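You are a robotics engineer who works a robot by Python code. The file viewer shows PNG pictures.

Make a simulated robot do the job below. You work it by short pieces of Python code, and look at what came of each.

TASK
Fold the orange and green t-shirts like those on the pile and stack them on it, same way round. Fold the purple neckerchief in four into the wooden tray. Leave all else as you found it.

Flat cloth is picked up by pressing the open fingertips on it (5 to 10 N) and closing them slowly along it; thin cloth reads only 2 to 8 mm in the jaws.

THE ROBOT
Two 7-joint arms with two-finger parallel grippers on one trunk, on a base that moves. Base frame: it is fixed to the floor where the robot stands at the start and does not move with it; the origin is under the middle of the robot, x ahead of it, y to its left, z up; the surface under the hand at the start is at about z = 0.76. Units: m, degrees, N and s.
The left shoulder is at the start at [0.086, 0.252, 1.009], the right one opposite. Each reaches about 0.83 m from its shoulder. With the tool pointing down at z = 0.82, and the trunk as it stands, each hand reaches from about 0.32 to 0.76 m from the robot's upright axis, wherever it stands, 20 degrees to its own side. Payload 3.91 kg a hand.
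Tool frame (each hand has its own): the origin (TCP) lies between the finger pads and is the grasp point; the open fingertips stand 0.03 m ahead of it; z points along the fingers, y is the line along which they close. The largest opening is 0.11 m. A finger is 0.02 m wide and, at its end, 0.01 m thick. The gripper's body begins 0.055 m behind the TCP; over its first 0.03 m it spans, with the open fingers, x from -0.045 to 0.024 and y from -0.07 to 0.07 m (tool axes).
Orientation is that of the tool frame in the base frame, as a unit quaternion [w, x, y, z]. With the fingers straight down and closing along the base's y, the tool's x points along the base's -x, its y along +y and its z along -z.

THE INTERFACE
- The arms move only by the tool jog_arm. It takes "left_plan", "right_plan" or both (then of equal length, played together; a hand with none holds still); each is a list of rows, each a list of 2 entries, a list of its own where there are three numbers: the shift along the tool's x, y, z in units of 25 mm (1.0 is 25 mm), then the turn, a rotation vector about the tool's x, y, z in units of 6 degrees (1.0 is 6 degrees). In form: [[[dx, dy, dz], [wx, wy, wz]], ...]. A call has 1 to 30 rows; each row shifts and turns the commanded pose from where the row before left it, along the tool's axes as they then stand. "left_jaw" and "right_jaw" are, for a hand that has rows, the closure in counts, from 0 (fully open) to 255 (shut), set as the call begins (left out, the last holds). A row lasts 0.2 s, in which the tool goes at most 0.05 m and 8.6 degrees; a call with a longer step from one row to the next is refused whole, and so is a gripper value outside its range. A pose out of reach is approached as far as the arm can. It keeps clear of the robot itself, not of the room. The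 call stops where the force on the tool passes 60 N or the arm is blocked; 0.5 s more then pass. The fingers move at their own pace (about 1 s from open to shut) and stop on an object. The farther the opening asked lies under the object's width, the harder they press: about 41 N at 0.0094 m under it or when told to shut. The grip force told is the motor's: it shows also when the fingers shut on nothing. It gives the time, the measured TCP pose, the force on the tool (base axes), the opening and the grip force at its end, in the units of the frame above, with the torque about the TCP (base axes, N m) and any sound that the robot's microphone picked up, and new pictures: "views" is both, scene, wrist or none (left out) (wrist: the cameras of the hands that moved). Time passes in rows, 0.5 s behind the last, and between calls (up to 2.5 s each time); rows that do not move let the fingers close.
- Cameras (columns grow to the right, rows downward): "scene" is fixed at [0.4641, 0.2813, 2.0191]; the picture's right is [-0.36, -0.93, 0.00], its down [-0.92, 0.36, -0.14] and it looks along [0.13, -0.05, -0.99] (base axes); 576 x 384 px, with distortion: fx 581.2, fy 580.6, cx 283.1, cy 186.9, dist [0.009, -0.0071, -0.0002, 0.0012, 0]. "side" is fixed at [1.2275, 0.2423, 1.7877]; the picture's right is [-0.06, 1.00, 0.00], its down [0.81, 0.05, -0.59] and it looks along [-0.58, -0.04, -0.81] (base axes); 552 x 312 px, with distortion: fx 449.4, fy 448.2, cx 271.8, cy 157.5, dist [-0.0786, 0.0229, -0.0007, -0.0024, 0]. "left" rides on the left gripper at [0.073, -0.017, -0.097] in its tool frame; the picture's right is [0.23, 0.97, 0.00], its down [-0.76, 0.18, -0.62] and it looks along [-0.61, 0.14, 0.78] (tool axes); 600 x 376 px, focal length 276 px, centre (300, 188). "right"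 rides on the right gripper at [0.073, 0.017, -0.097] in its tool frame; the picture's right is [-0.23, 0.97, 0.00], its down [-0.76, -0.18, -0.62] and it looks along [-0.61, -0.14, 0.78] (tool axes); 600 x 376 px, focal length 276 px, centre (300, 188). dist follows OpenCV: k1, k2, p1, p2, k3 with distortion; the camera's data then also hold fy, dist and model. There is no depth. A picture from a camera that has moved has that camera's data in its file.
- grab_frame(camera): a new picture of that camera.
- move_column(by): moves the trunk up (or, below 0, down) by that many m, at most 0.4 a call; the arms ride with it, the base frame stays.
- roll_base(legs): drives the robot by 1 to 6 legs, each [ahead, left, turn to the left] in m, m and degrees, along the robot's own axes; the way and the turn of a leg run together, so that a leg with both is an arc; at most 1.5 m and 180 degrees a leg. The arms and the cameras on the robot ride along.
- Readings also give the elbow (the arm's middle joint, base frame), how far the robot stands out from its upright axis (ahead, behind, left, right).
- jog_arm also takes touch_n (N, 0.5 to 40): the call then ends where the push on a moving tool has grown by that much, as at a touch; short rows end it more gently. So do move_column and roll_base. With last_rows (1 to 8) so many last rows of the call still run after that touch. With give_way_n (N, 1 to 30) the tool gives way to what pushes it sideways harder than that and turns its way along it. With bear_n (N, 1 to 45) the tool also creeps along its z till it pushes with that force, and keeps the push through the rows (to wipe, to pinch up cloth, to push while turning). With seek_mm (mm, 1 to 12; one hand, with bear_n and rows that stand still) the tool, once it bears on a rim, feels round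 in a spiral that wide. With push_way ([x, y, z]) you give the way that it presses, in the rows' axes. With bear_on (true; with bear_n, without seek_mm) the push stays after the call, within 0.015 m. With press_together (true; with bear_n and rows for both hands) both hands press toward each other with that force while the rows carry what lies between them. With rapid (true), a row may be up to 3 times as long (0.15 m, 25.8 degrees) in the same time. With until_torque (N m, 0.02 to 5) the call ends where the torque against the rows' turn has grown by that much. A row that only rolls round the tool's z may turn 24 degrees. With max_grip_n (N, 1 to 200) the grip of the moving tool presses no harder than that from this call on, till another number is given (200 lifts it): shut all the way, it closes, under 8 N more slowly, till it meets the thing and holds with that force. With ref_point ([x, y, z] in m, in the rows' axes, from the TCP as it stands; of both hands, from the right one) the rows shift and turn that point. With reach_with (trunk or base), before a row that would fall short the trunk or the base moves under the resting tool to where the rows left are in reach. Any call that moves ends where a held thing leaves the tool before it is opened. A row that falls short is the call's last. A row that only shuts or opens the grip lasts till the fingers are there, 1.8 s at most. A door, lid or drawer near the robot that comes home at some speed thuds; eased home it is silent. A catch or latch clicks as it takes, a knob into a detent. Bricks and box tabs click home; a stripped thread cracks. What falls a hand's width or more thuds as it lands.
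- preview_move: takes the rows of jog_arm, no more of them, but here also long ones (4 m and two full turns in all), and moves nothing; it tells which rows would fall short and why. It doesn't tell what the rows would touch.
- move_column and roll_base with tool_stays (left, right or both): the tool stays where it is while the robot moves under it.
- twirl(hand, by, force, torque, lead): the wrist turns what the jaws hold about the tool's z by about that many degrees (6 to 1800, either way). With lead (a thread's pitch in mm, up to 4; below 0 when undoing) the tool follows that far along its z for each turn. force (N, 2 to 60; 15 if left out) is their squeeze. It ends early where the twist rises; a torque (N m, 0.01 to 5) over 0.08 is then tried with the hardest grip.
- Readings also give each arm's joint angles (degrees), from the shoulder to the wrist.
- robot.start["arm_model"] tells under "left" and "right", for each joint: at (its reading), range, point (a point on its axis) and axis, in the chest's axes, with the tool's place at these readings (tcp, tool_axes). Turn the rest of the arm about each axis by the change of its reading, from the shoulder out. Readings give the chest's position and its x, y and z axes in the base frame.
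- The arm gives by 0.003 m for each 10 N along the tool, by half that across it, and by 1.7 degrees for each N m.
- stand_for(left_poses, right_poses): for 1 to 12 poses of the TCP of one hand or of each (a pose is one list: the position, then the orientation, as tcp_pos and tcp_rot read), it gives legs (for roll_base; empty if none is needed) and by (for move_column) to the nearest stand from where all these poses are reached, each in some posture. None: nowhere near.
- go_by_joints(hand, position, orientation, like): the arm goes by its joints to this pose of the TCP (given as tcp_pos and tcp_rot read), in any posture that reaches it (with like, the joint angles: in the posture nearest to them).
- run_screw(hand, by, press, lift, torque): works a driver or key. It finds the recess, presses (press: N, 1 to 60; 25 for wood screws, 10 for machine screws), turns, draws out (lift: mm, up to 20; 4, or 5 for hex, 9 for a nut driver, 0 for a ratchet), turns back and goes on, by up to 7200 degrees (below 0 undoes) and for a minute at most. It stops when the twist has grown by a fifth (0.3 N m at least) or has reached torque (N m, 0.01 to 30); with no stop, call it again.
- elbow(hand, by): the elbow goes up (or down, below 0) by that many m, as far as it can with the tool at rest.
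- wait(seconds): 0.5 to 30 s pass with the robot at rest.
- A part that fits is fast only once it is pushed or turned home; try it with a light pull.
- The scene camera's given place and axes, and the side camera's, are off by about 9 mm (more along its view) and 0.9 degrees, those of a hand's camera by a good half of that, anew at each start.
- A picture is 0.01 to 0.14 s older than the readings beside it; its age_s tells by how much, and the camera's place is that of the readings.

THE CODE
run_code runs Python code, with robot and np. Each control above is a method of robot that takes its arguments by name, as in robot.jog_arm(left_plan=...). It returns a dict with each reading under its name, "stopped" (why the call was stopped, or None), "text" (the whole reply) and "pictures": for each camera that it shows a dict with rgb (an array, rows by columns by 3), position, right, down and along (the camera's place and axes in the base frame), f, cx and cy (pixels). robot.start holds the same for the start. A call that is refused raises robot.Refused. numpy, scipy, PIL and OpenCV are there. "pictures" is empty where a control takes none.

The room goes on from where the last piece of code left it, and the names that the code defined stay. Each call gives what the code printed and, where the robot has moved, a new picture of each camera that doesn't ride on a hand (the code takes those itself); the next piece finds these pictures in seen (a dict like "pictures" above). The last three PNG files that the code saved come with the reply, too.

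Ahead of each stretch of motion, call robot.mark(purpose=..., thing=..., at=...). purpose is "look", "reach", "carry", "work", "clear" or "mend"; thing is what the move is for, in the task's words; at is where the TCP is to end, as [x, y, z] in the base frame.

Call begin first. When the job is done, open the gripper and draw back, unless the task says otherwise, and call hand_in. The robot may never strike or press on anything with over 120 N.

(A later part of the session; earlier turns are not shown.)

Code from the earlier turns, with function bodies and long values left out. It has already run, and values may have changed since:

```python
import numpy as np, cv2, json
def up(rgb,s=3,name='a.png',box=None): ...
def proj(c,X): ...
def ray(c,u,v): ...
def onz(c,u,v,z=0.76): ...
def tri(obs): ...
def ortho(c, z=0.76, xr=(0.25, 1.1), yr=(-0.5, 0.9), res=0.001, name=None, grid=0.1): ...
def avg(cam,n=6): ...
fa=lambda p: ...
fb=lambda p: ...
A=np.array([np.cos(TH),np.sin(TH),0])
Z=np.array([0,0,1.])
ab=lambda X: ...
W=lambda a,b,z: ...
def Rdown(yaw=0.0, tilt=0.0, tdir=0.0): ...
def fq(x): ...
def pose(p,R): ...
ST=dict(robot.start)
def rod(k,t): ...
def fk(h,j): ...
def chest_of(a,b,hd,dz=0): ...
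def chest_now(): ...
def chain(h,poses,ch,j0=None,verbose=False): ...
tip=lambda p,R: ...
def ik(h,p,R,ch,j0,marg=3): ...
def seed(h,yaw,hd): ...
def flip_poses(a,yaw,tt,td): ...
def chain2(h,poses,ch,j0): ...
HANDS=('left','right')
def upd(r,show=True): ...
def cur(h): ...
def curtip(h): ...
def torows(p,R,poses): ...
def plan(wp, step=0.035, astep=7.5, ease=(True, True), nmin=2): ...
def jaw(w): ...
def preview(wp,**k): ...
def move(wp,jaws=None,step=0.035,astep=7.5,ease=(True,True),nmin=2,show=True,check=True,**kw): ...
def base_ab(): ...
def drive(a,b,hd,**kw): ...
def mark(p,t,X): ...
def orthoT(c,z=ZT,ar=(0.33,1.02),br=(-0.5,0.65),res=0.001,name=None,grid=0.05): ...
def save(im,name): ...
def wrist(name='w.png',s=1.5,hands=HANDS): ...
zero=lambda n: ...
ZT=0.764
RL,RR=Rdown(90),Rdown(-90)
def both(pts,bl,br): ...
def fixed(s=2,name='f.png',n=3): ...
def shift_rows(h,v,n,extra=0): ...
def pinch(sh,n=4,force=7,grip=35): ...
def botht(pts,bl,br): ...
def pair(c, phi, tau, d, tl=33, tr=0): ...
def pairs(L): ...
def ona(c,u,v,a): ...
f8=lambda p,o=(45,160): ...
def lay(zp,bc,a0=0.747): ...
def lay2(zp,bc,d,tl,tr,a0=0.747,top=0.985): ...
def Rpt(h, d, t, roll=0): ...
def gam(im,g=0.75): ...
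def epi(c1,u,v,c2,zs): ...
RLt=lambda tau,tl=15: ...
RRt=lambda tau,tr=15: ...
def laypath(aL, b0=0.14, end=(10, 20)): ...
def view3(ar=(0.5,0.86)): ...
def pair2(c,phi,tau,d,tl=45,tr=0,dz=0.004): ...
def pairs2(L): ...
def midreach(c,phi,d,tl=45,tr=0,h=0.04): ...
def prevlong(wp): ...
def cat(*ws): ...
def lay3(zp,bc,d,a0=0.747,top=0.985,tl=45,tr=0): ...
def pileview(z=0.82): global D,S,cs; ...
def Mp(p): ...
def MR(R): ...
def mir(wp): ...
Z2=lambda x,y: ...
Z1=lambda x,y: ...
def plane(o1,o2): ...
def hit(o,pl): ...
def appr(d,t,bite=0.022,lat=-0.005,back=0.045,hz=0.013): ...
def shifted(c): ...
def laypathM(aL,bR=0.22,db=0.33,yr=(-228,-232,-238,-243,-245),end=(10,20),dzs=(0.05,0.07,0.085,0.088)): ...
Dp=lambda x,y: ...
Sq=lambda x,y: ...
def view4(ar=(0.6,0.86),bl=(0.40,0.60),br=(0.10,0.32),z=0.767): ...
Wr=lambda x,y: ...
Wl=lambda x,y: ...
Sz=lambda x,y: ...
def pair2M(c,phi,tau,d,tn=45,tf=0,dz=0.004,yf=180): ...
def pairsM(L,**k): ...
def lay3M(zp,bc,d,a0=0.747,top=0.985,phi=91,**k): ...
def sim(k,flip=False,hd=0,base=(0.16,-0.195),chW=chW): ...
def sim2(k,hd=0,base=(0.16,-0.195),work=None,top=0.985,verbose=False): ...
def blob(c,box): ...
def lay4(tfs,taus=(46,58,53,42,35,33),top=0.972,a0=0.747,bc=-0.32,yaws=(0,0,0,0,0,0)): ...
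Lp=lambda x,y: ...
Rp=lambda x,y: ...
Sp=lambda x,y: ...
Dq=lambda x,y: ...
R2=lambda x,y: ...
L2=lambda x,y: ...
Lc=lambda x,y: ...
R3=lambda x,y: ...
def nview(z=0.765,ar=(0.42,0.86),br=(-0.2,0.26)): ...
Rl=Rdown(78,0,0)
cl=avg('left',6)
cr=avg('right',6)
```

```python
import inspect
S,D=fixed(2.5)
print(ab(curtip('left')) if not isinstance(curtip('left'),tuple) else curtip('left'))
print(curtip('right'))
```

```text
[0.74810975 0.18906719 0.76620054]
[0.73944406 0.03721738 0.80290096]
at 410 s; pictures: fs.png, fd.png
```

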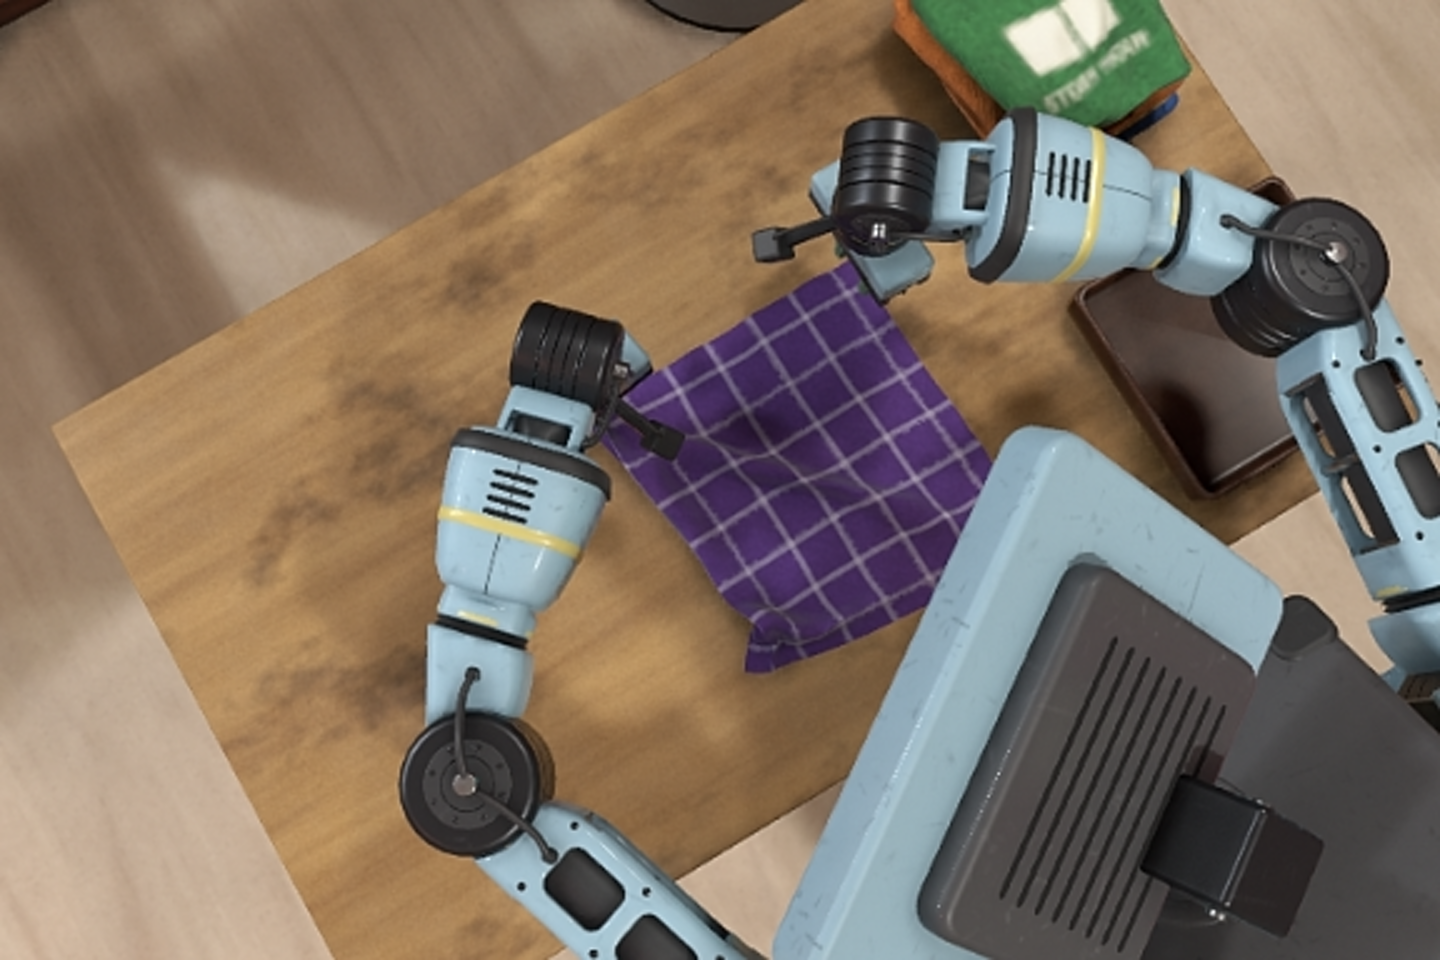

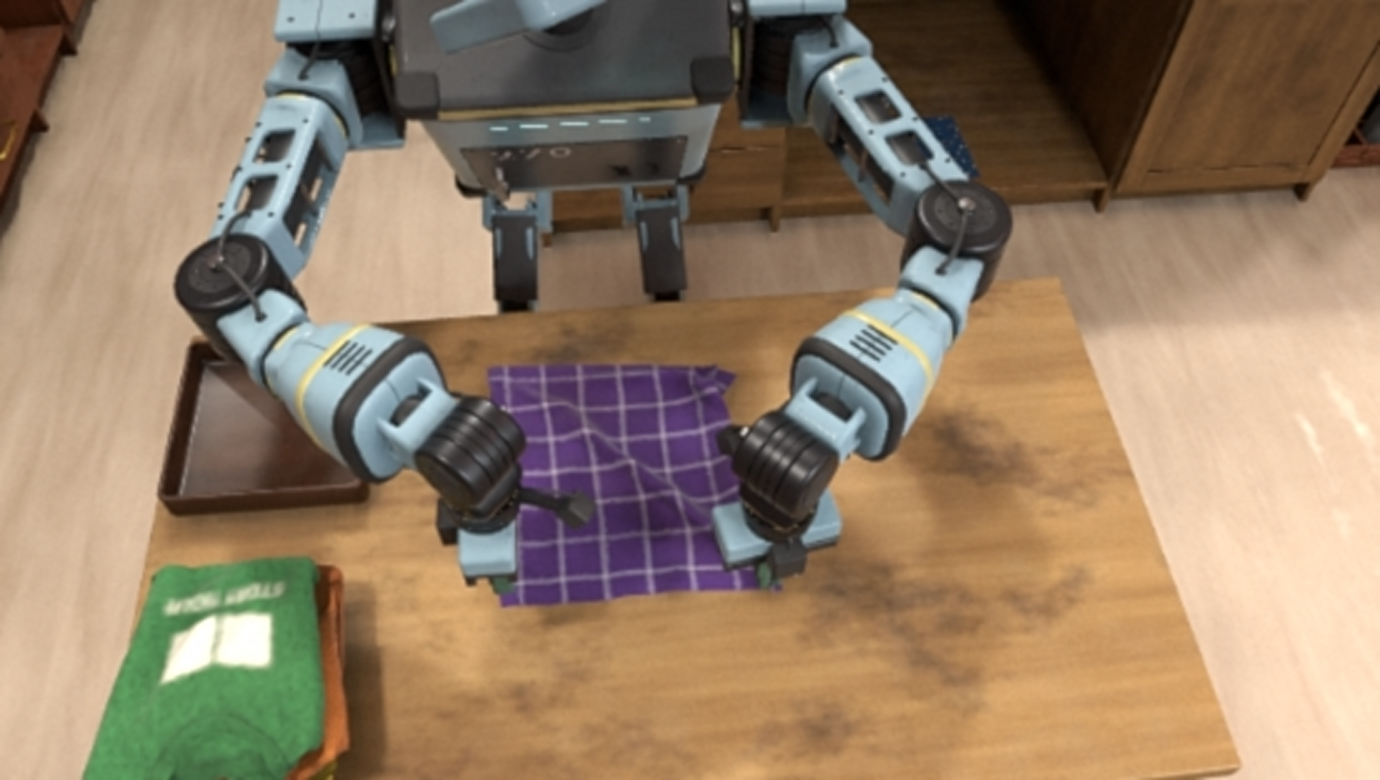

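```python
cs=wrist()
for h in HANDS: print(h,ab(curtip(h)).round(4),ST[h+'_opening'] if h+'_opening' in ST else None)
print([k for k in ST.keys()])
nview()
```

```text
left [0.7481 0.1891 0.7662] None
right [ 0.7362 -0.0789  0.8029] None
['stopped', 'text', 't', 'left_tcp_pos', 'left_tcp_rot', 'left_contact_force', 'left_ft_torque', 'left_width', 'left_gripper_force', 'left_joint angles', 'left_elbow', 'right_tcp_pos', 'right_tcp_rot', 'right_contact_force', 'right_ft_torque', 'right_width', 'right_gripper_force', 'right_joint angles', 'right_elbow', 'trunk travel left (down, up)', 'robot x, y, heading', 'stands out', 'chest position', 'chest axes', 'pictures', 'arm_model', "left joints allow a turn about the tool's z of", "right joints allow a turn about the tool's z of", 'left_mean force', 'right_mean force', 'stops so far', 'stopped in leg 1']
at 410 s; pictures: w.png, o.png
```

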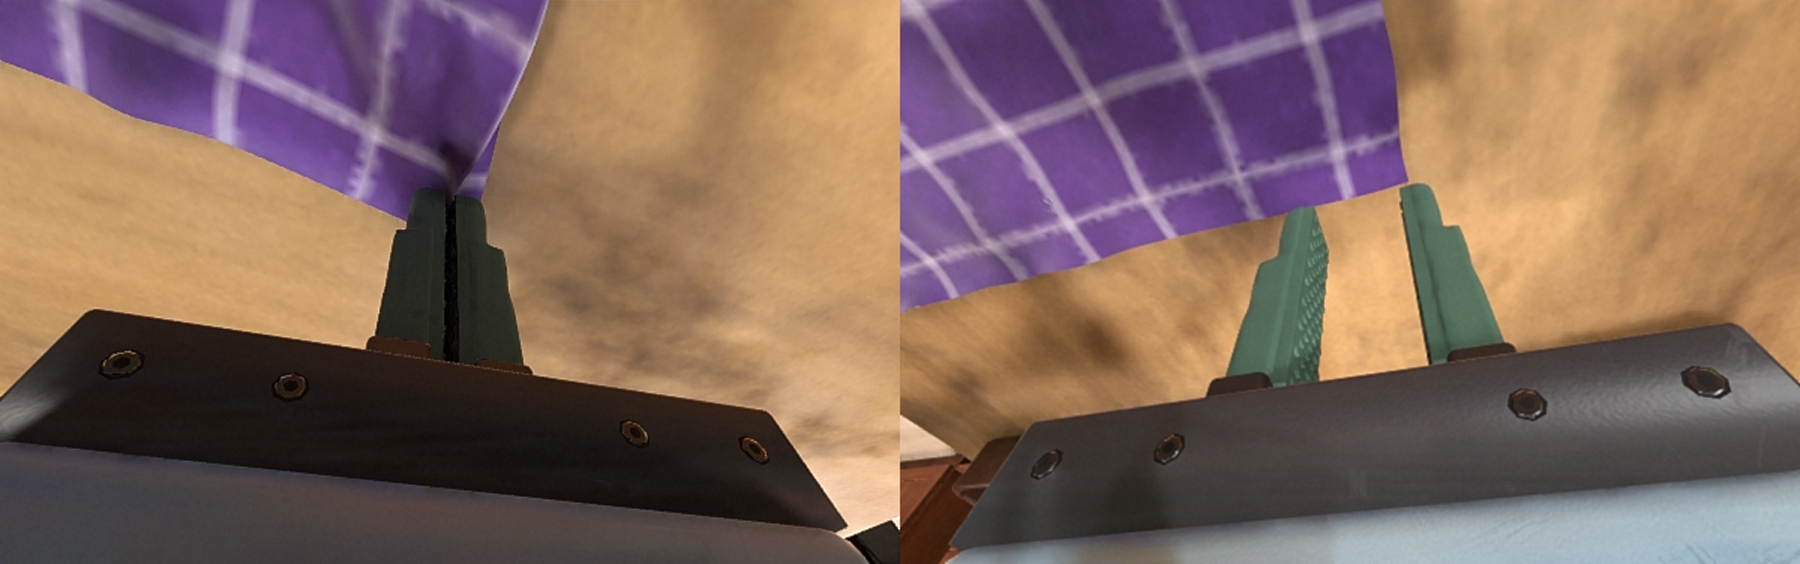

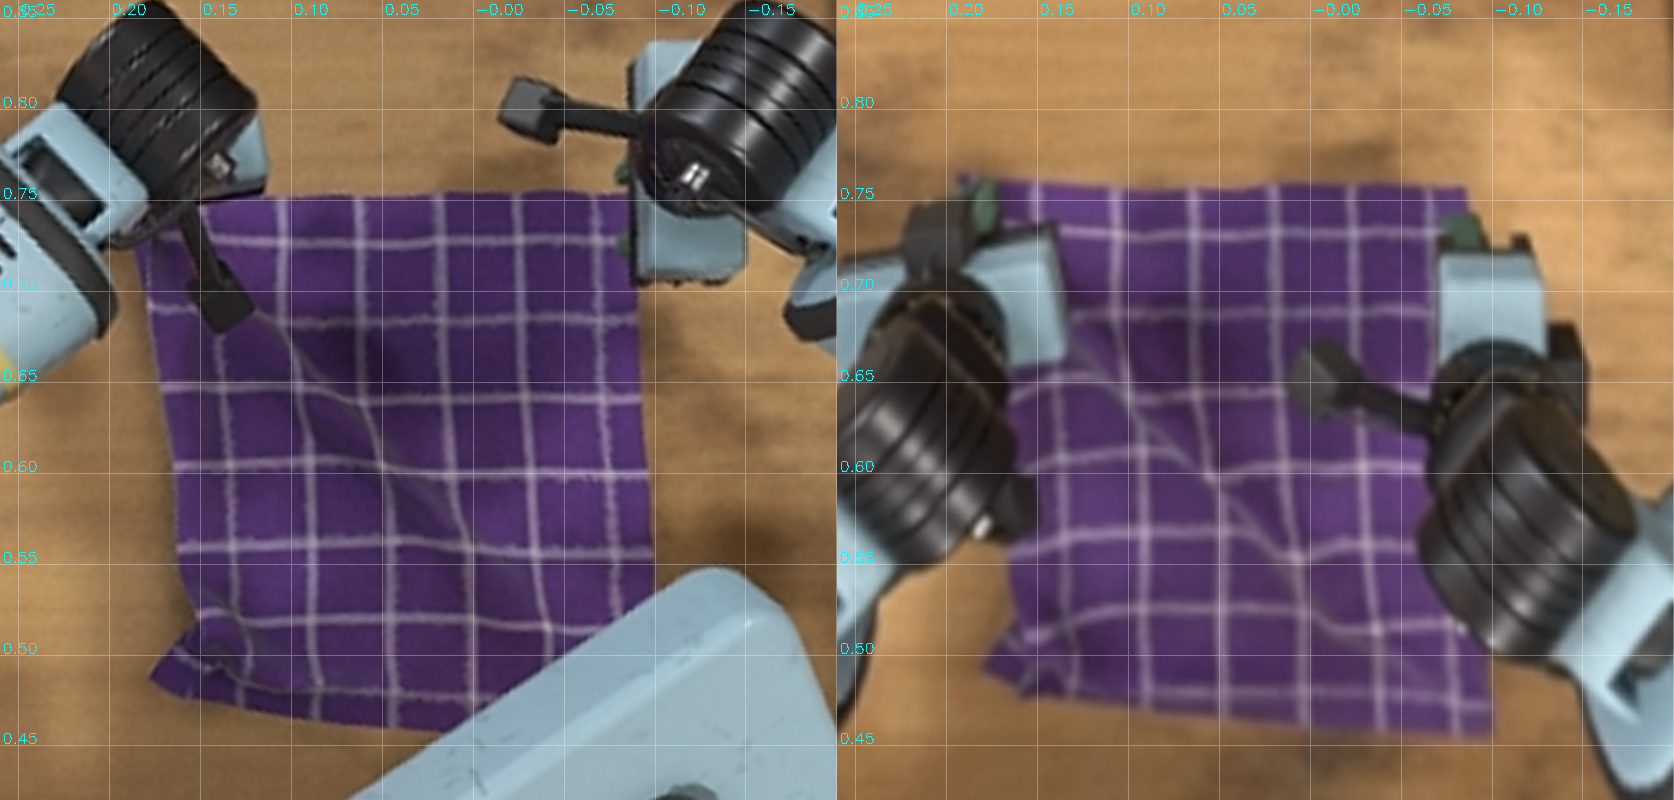

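```python
p=W(0.737,-0.077,ZT+0.004)
mark('reach','purple neckerchief',p+0.03*Z)
move({'right':[(p,RR)]},step=0.012,nmin=4,show=False)
pinch({'right':0*A},force=7)
print(ST['left_width'],ST['right_width'])
cs=wrist()
```

```text
press [(array([ 0.737 , -0.0762,  0.7634]), 7.1)]
t=413.9 stopped=None
 left tip(ab) [0.7476 0.1891 0.7665] w 0.0019 g 40 F(ab) [-0.5  0.3  0.2] j [ 123   26  -90   72  -92   89 -124]
 right tip(ab) [ 0.7372 -0.0756  0.7635] w 0.0044 g 33 F(ab) [-0.7 -0.8  6.7] j [118  16 -83  70 -98  92 -38]
  left_mean force: [-0.33, 0.35, 0.27]
  right_mean force: [-0.62, -0.82, 6.77]
  right joints allow a turn about the tool's z of: [210.0, -130.0]
  stops so far: 1
0.0019 0.0044
at 414 s; pictures: scene, side, w.png
```

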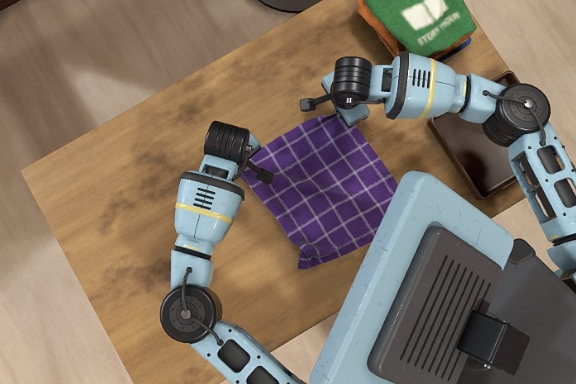

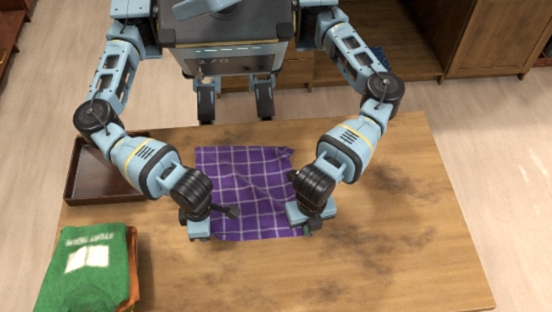

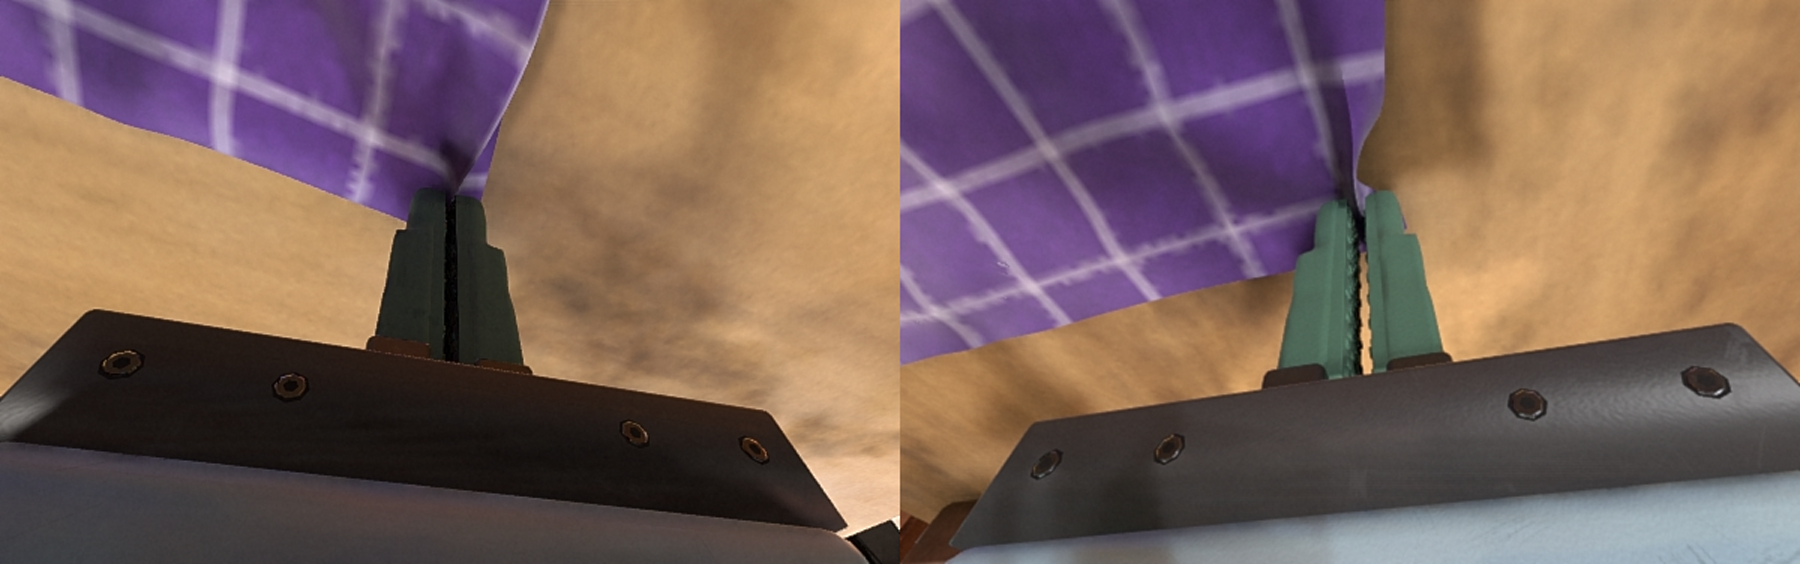

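```python
def nk(a,h,tau,bl=0.187,br=-0.076,tr=8,yl=5,da=0.008):
    return (W(a+da/2,bl,ZT+h),Rdown(yl,tau,0)),(W(a-da/2,br,ZT+h),RRt(tau,tr))
def nks(L):
    x=[nk(*l) for l in L];return {'left':[v[0] for v in x],'right':[v[1] for v in x]}
wp=nks([(0.742,0.04,3,0.188,-0.076,2,9),(0.755,0.18,24),(0.80,0.335,45)])
preview(wp)
prevlong(nks([(0.742,0.04,3),(0.755,0.18,24),(0.80,0.335,45),(0.81,0.29,45),(0.70,0.20,34),(0.60,0.11,20),(0.66,0.09,10),(0.75,0.01,0)]))
```

```text
rows 12 every row is in reach
every row is in reach
at 414 s; pictures: scene, side
```

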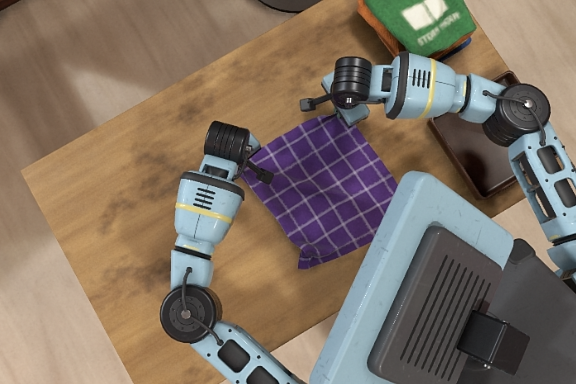

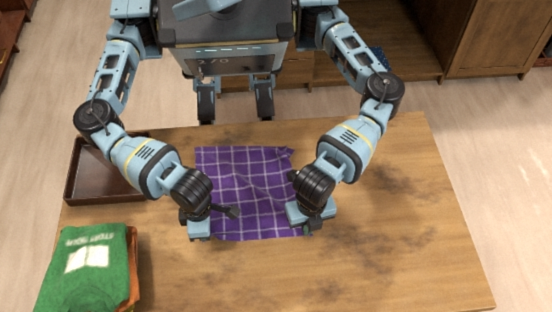

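```python
mark('work','purple neckerchief',W(0.80,0.055,ZT+0.335))
move(wp,step=0.03)
S,D=fixed(2.5)
cs=wrist()
```

```text
t=417.0 stopped=None
 left tip(ab) [0.8035 0.1868 1.0999] w 0.0019 g 40 F(ab) [-0.1  0.   0.2] j [ 148   31  -81   84 -109   85 -122]
 right tip(ab) [ 0.7974 -0.0777  1.0947] w 0.0017 g 41 F(ab) [0.1 0.1 0.6] j [ 142   23  -71   83 -112   86  -36]
  left joints allow a turn about the tool's z of: [50.0, -320.0]
  right joints allow a turn about the tool's z of: [230.0, -140.0]
  stops so far: 1
at 418 s; pictures: scene, side, fs.png, fd.png, w.png
```

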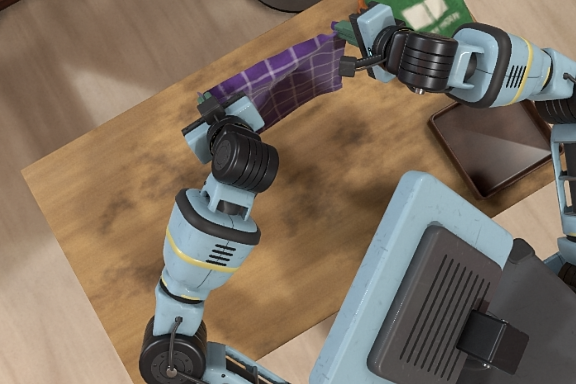

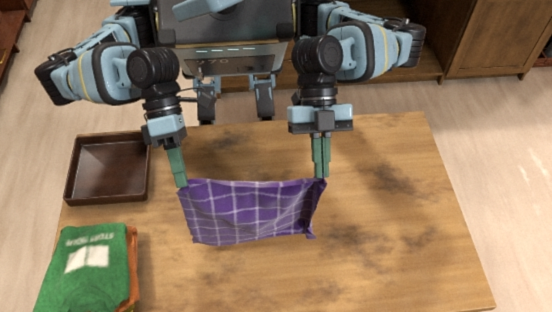

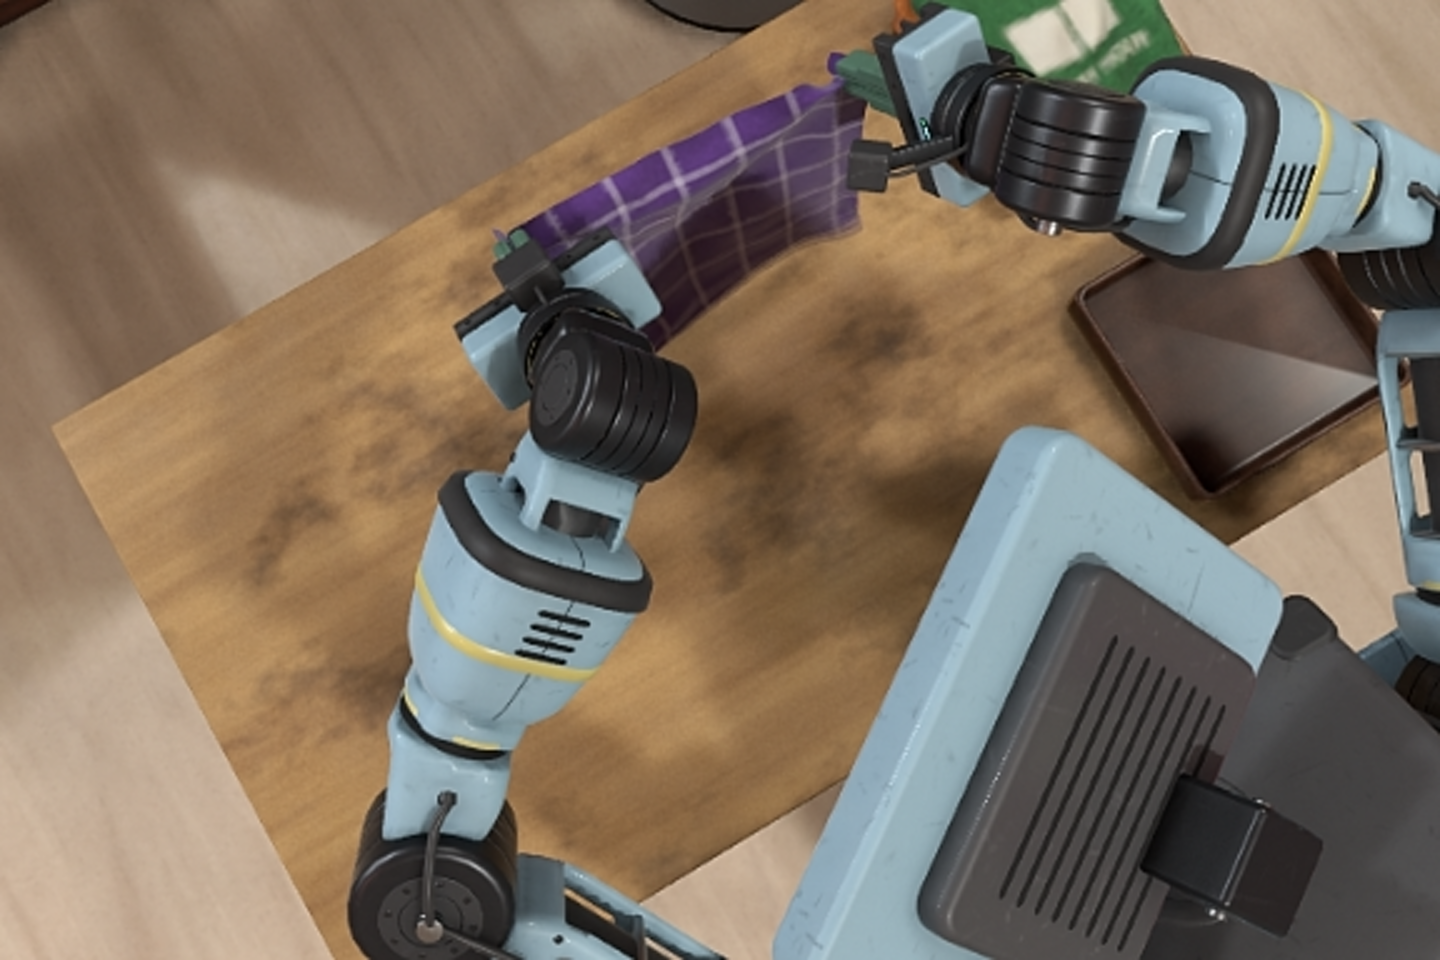

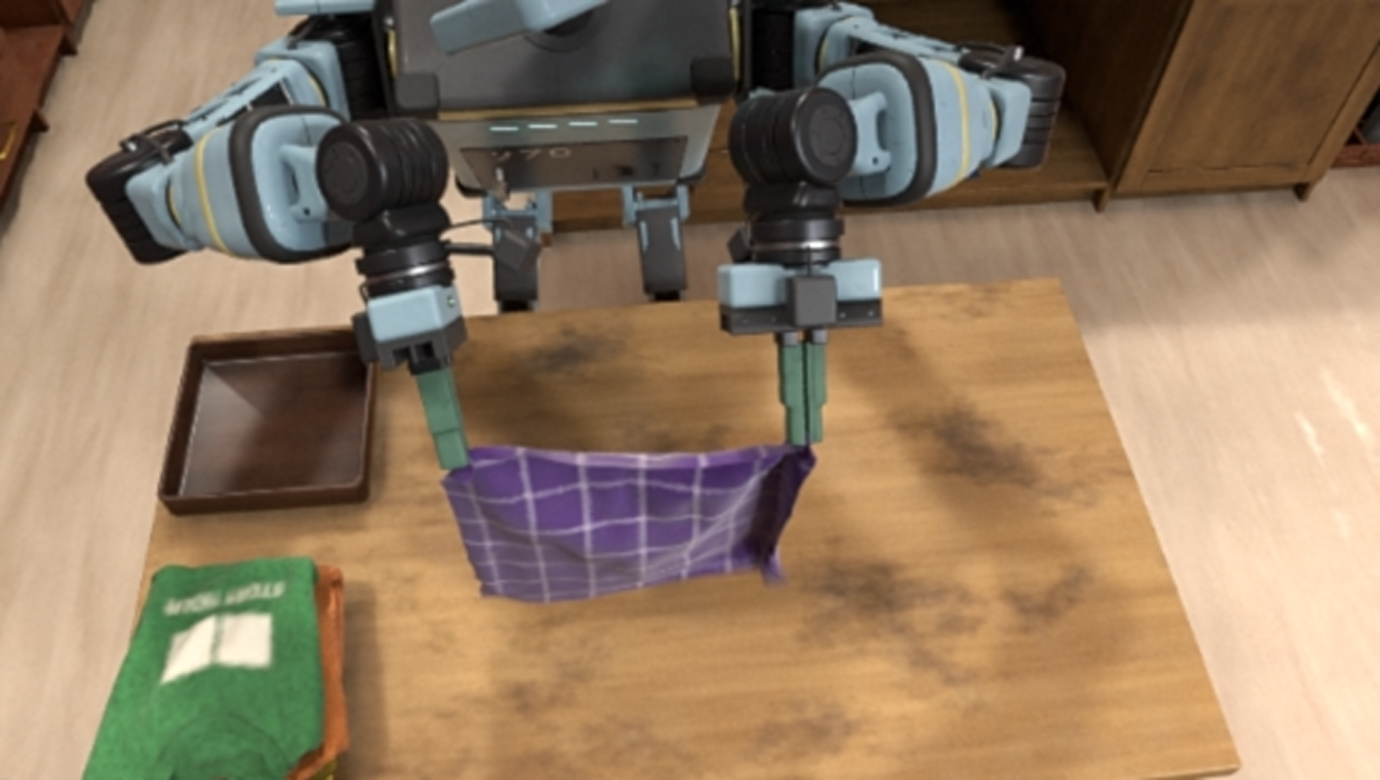

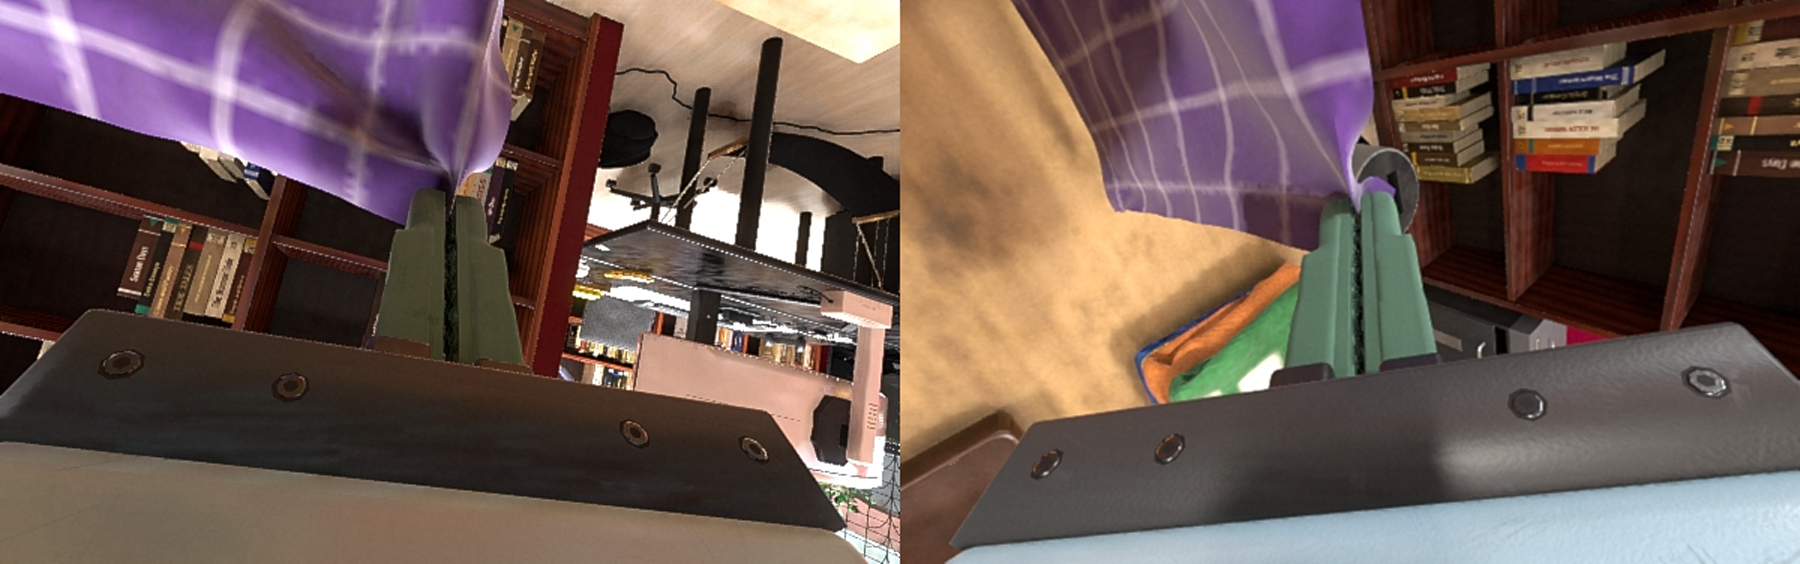

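```python
S=avg('scene',6);D=avg('side',6)
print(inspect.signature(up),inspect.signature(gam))
up(gam(D['rgb'],0.7),8,'a.png',(165,160,345,260))
up(gam(S['rgb'],0.7),7,'b.png',(185,10,365,160))
cl=avg('left',3);cr=avg('right',3)
up(np.hstack([gam(cl['rgb'],0.7),gam(cr['rgb'],0.7)]),1.5,'w.png')
```

```text
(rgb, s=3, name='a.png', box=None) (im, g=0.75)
at 420 s; pictures: a.png, b.png, w.png
```

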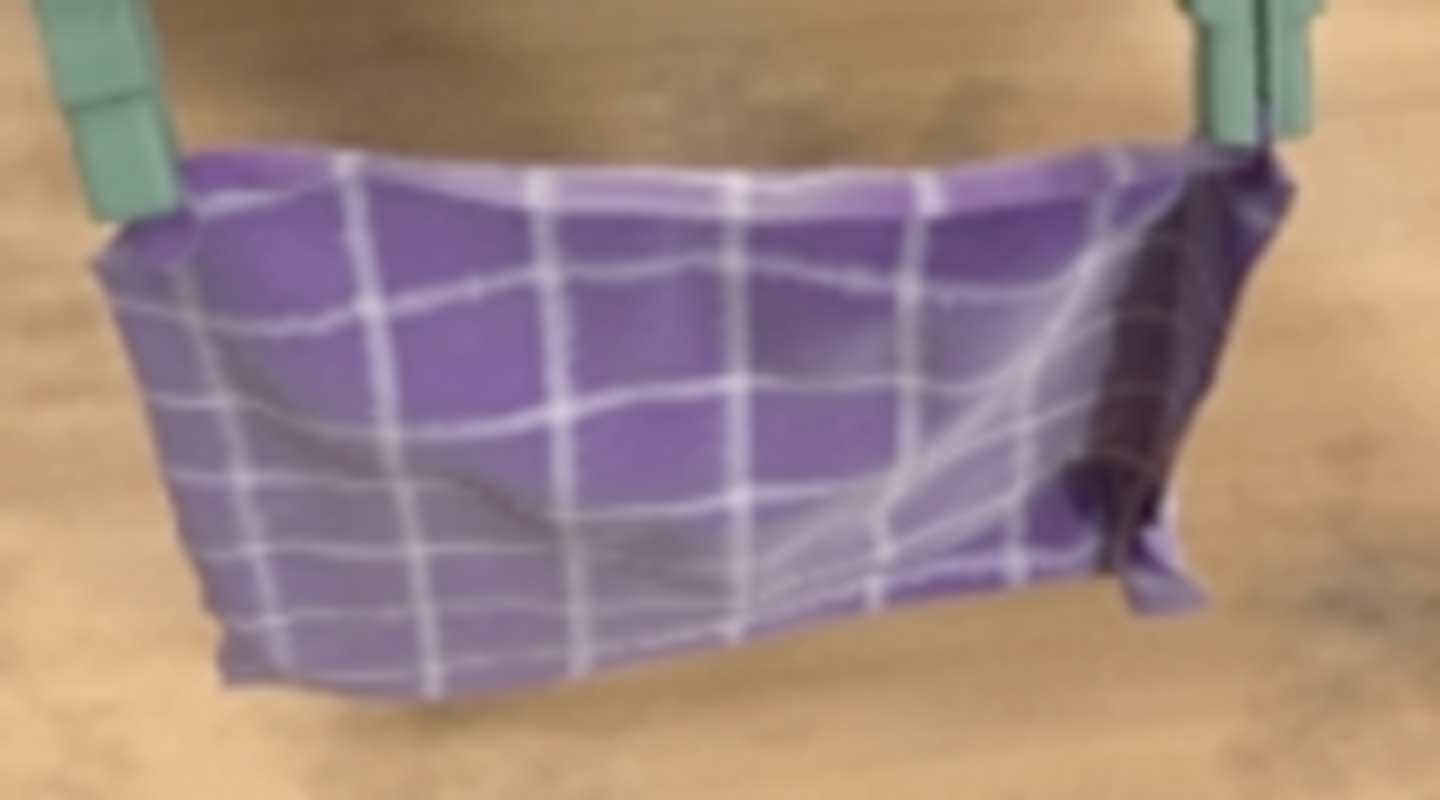

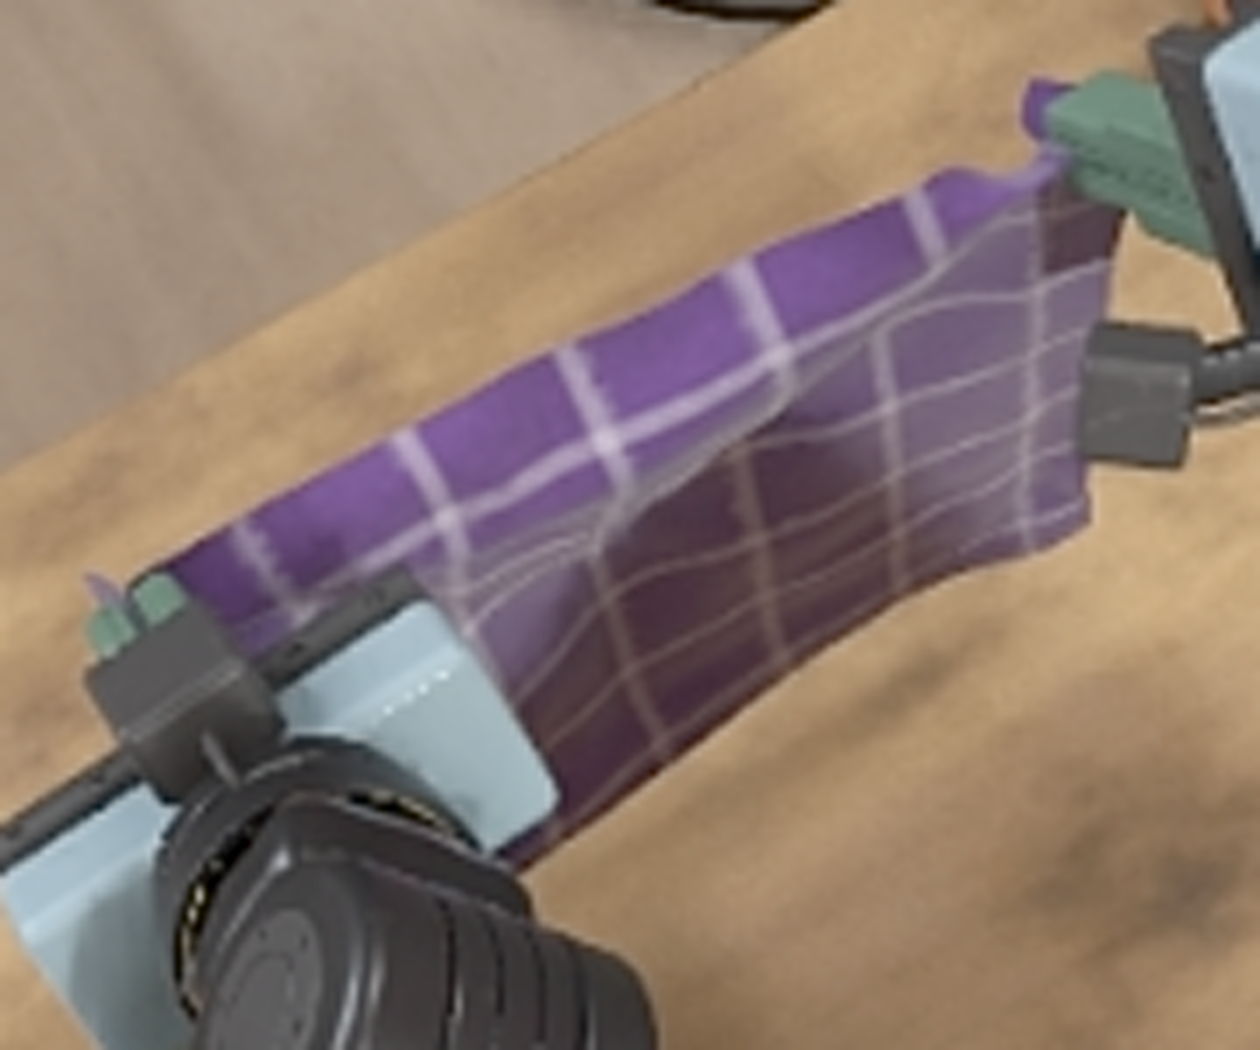

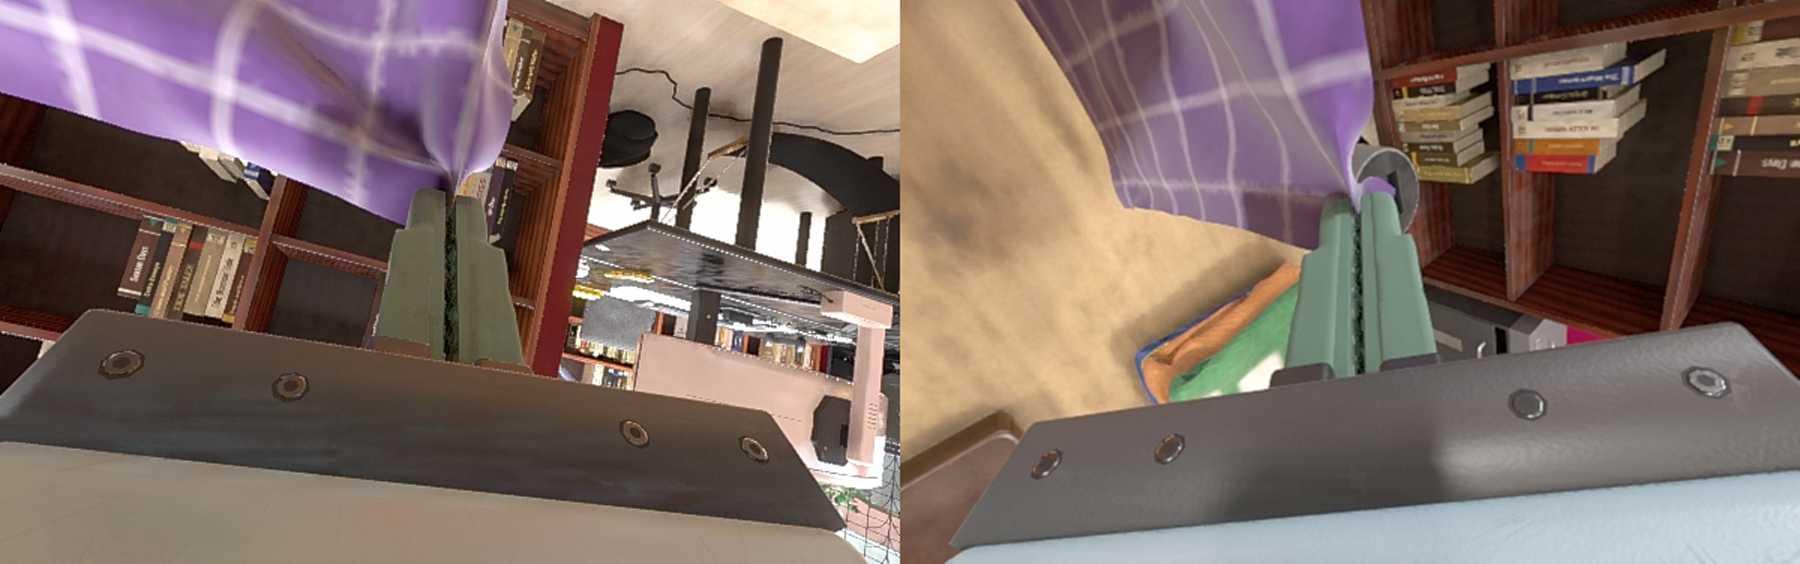

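```python
seq=[(0.86,0.385),(0.765,0.335),(0.86,0.385),(0.765,0.335),(0.815,0.335),(0.815,0.335)]
w=nks([(a,h,45) for a,h in seq])
pl={h+'_plan':torows(*cur(h),[tip(p,R) for p,R in w[h]]) for h in HANDS}
t=robot.preview_move(**pl)['text'];print(t)
if 'fall short' not in t:
    mark('mend','purple neckerchief',W(0.815,0.055,ZT+0.335))
    upd(robot.jog_arm(**pl,rapid=True))
    S=avg('scene',4);D=avg('side',4)
    up(gam(D['rgb'],0.7),8,'a.png',(165,165,345,265))
    up(gam(S['rgb'],0.7),7,'b.png',(180,5,360,155))
```

```text
every row is in reach
t=423.1 stopped=None
 left tip(ab) [0.8191 0.1872 1.0977] w 0.0019 g 41 F(ab) [-0.1  0.1  0.3] j [ 148   29  -82   80 -109   84 -125]
 right tip(ab) [ 0.8115 -0.0764  1.0981] w 0.0017 g 41 F(ab) [0.3 0.4 0.4] j [ 142   21  -71   78 -112   85  -38]
  left joints allow a turn about the tool's z of: [50.0, -320.0]
  right joints allow a turn about the tool's z of: [240.0, -130.0]
  stops so far: 1
at 423 s; pictures: scene, side, a.png, b.png
```

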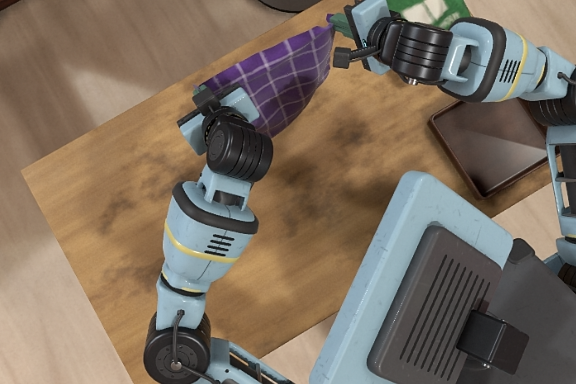

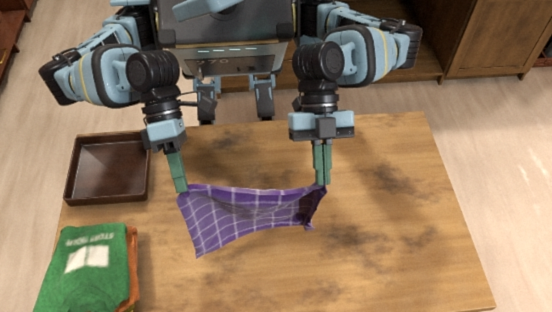

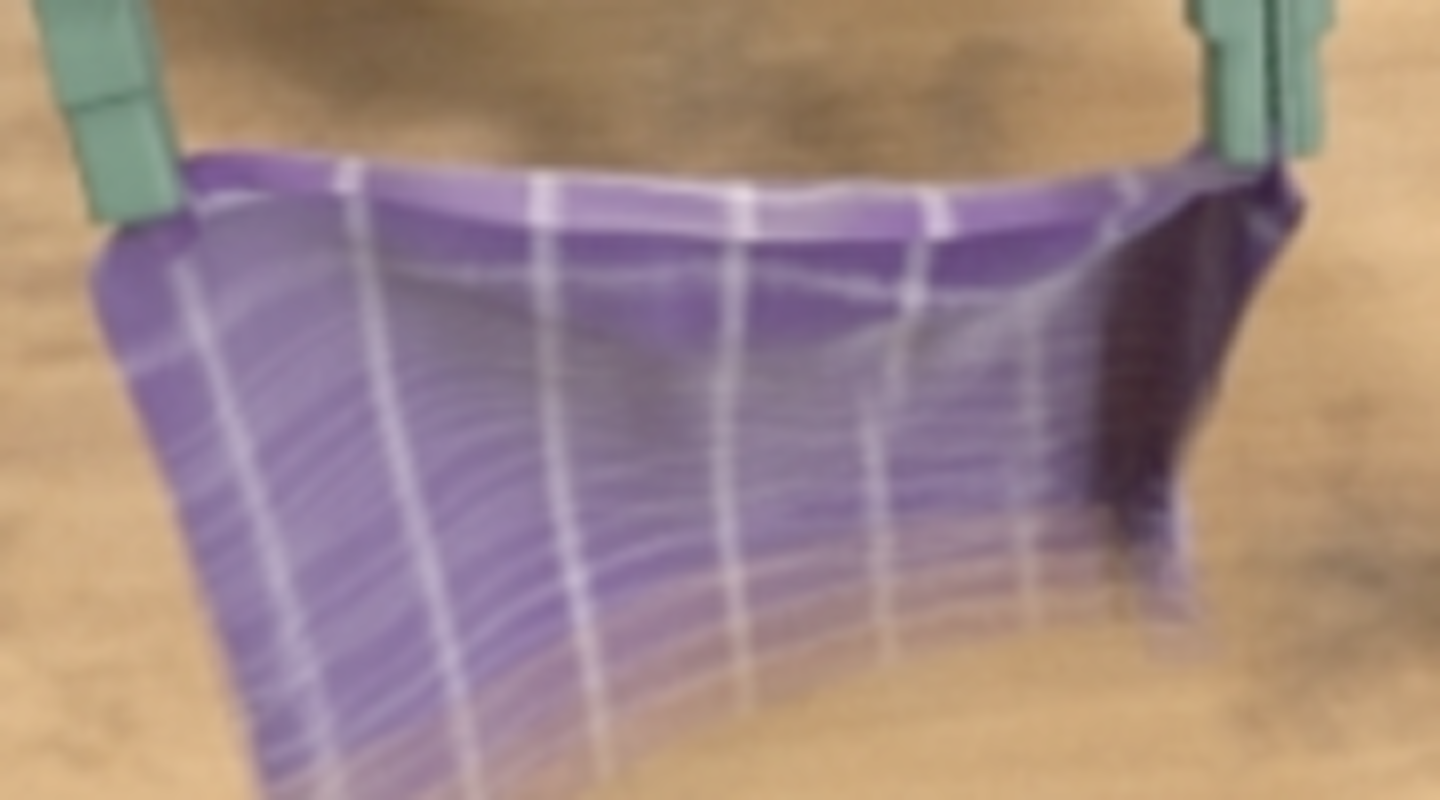

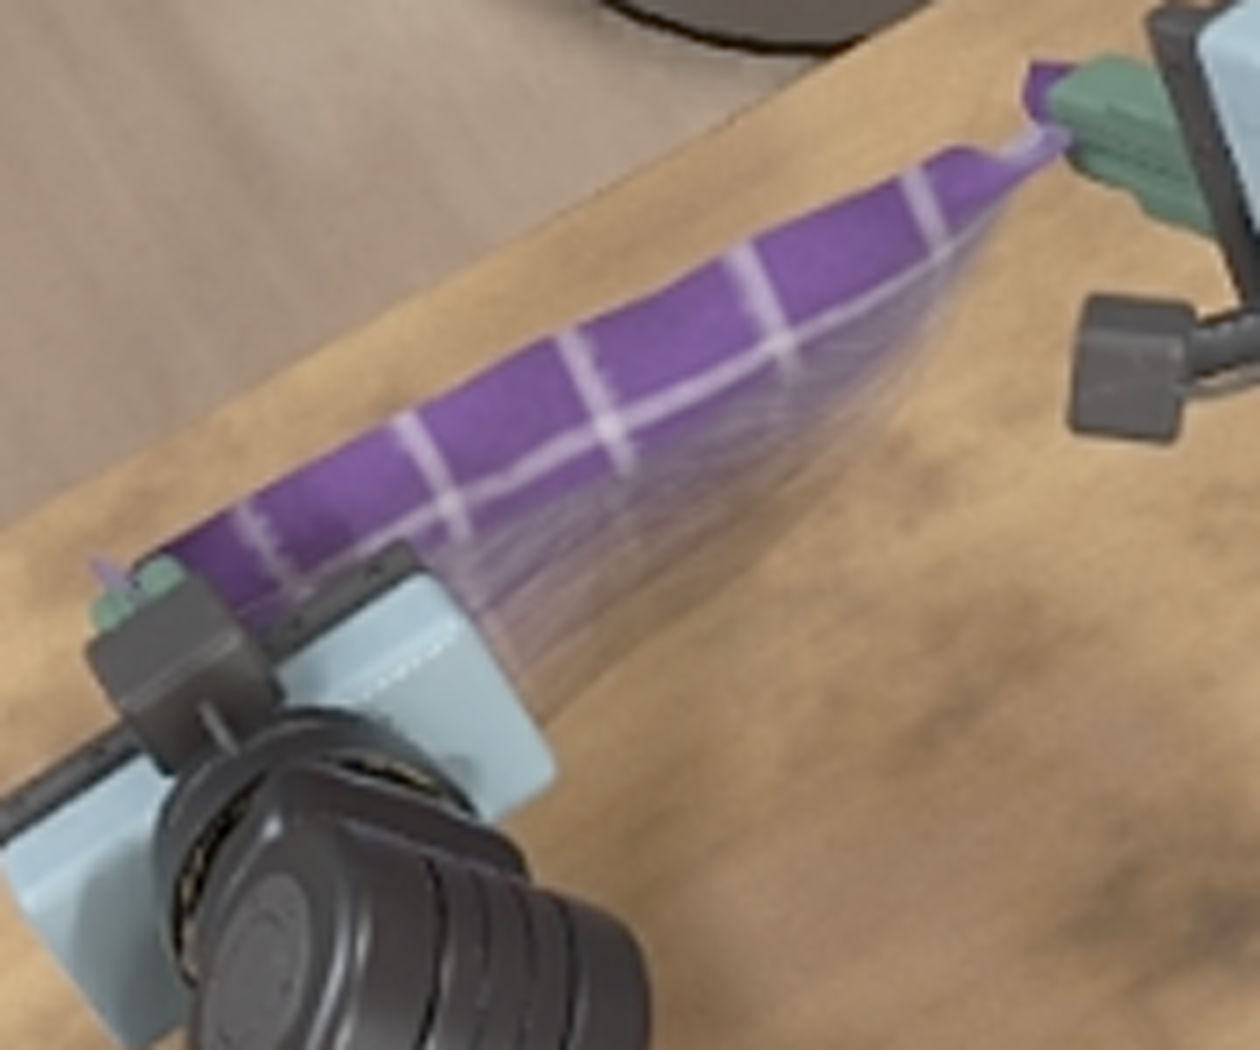

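```python
S=avg('scene',4);D=avg('side',4)
up(gam(D['rgb'],0.7),8,'a.png',(165,165,345,265))
up(gam(D['rgb'],0.55),20,'c.png',(280,175,340,255))
up(gam(S['rgb'],0.7),7,'b.png',(180,5,360,155))
```

```text
at 427 s; pictures: a.png, c.png, b.png
```

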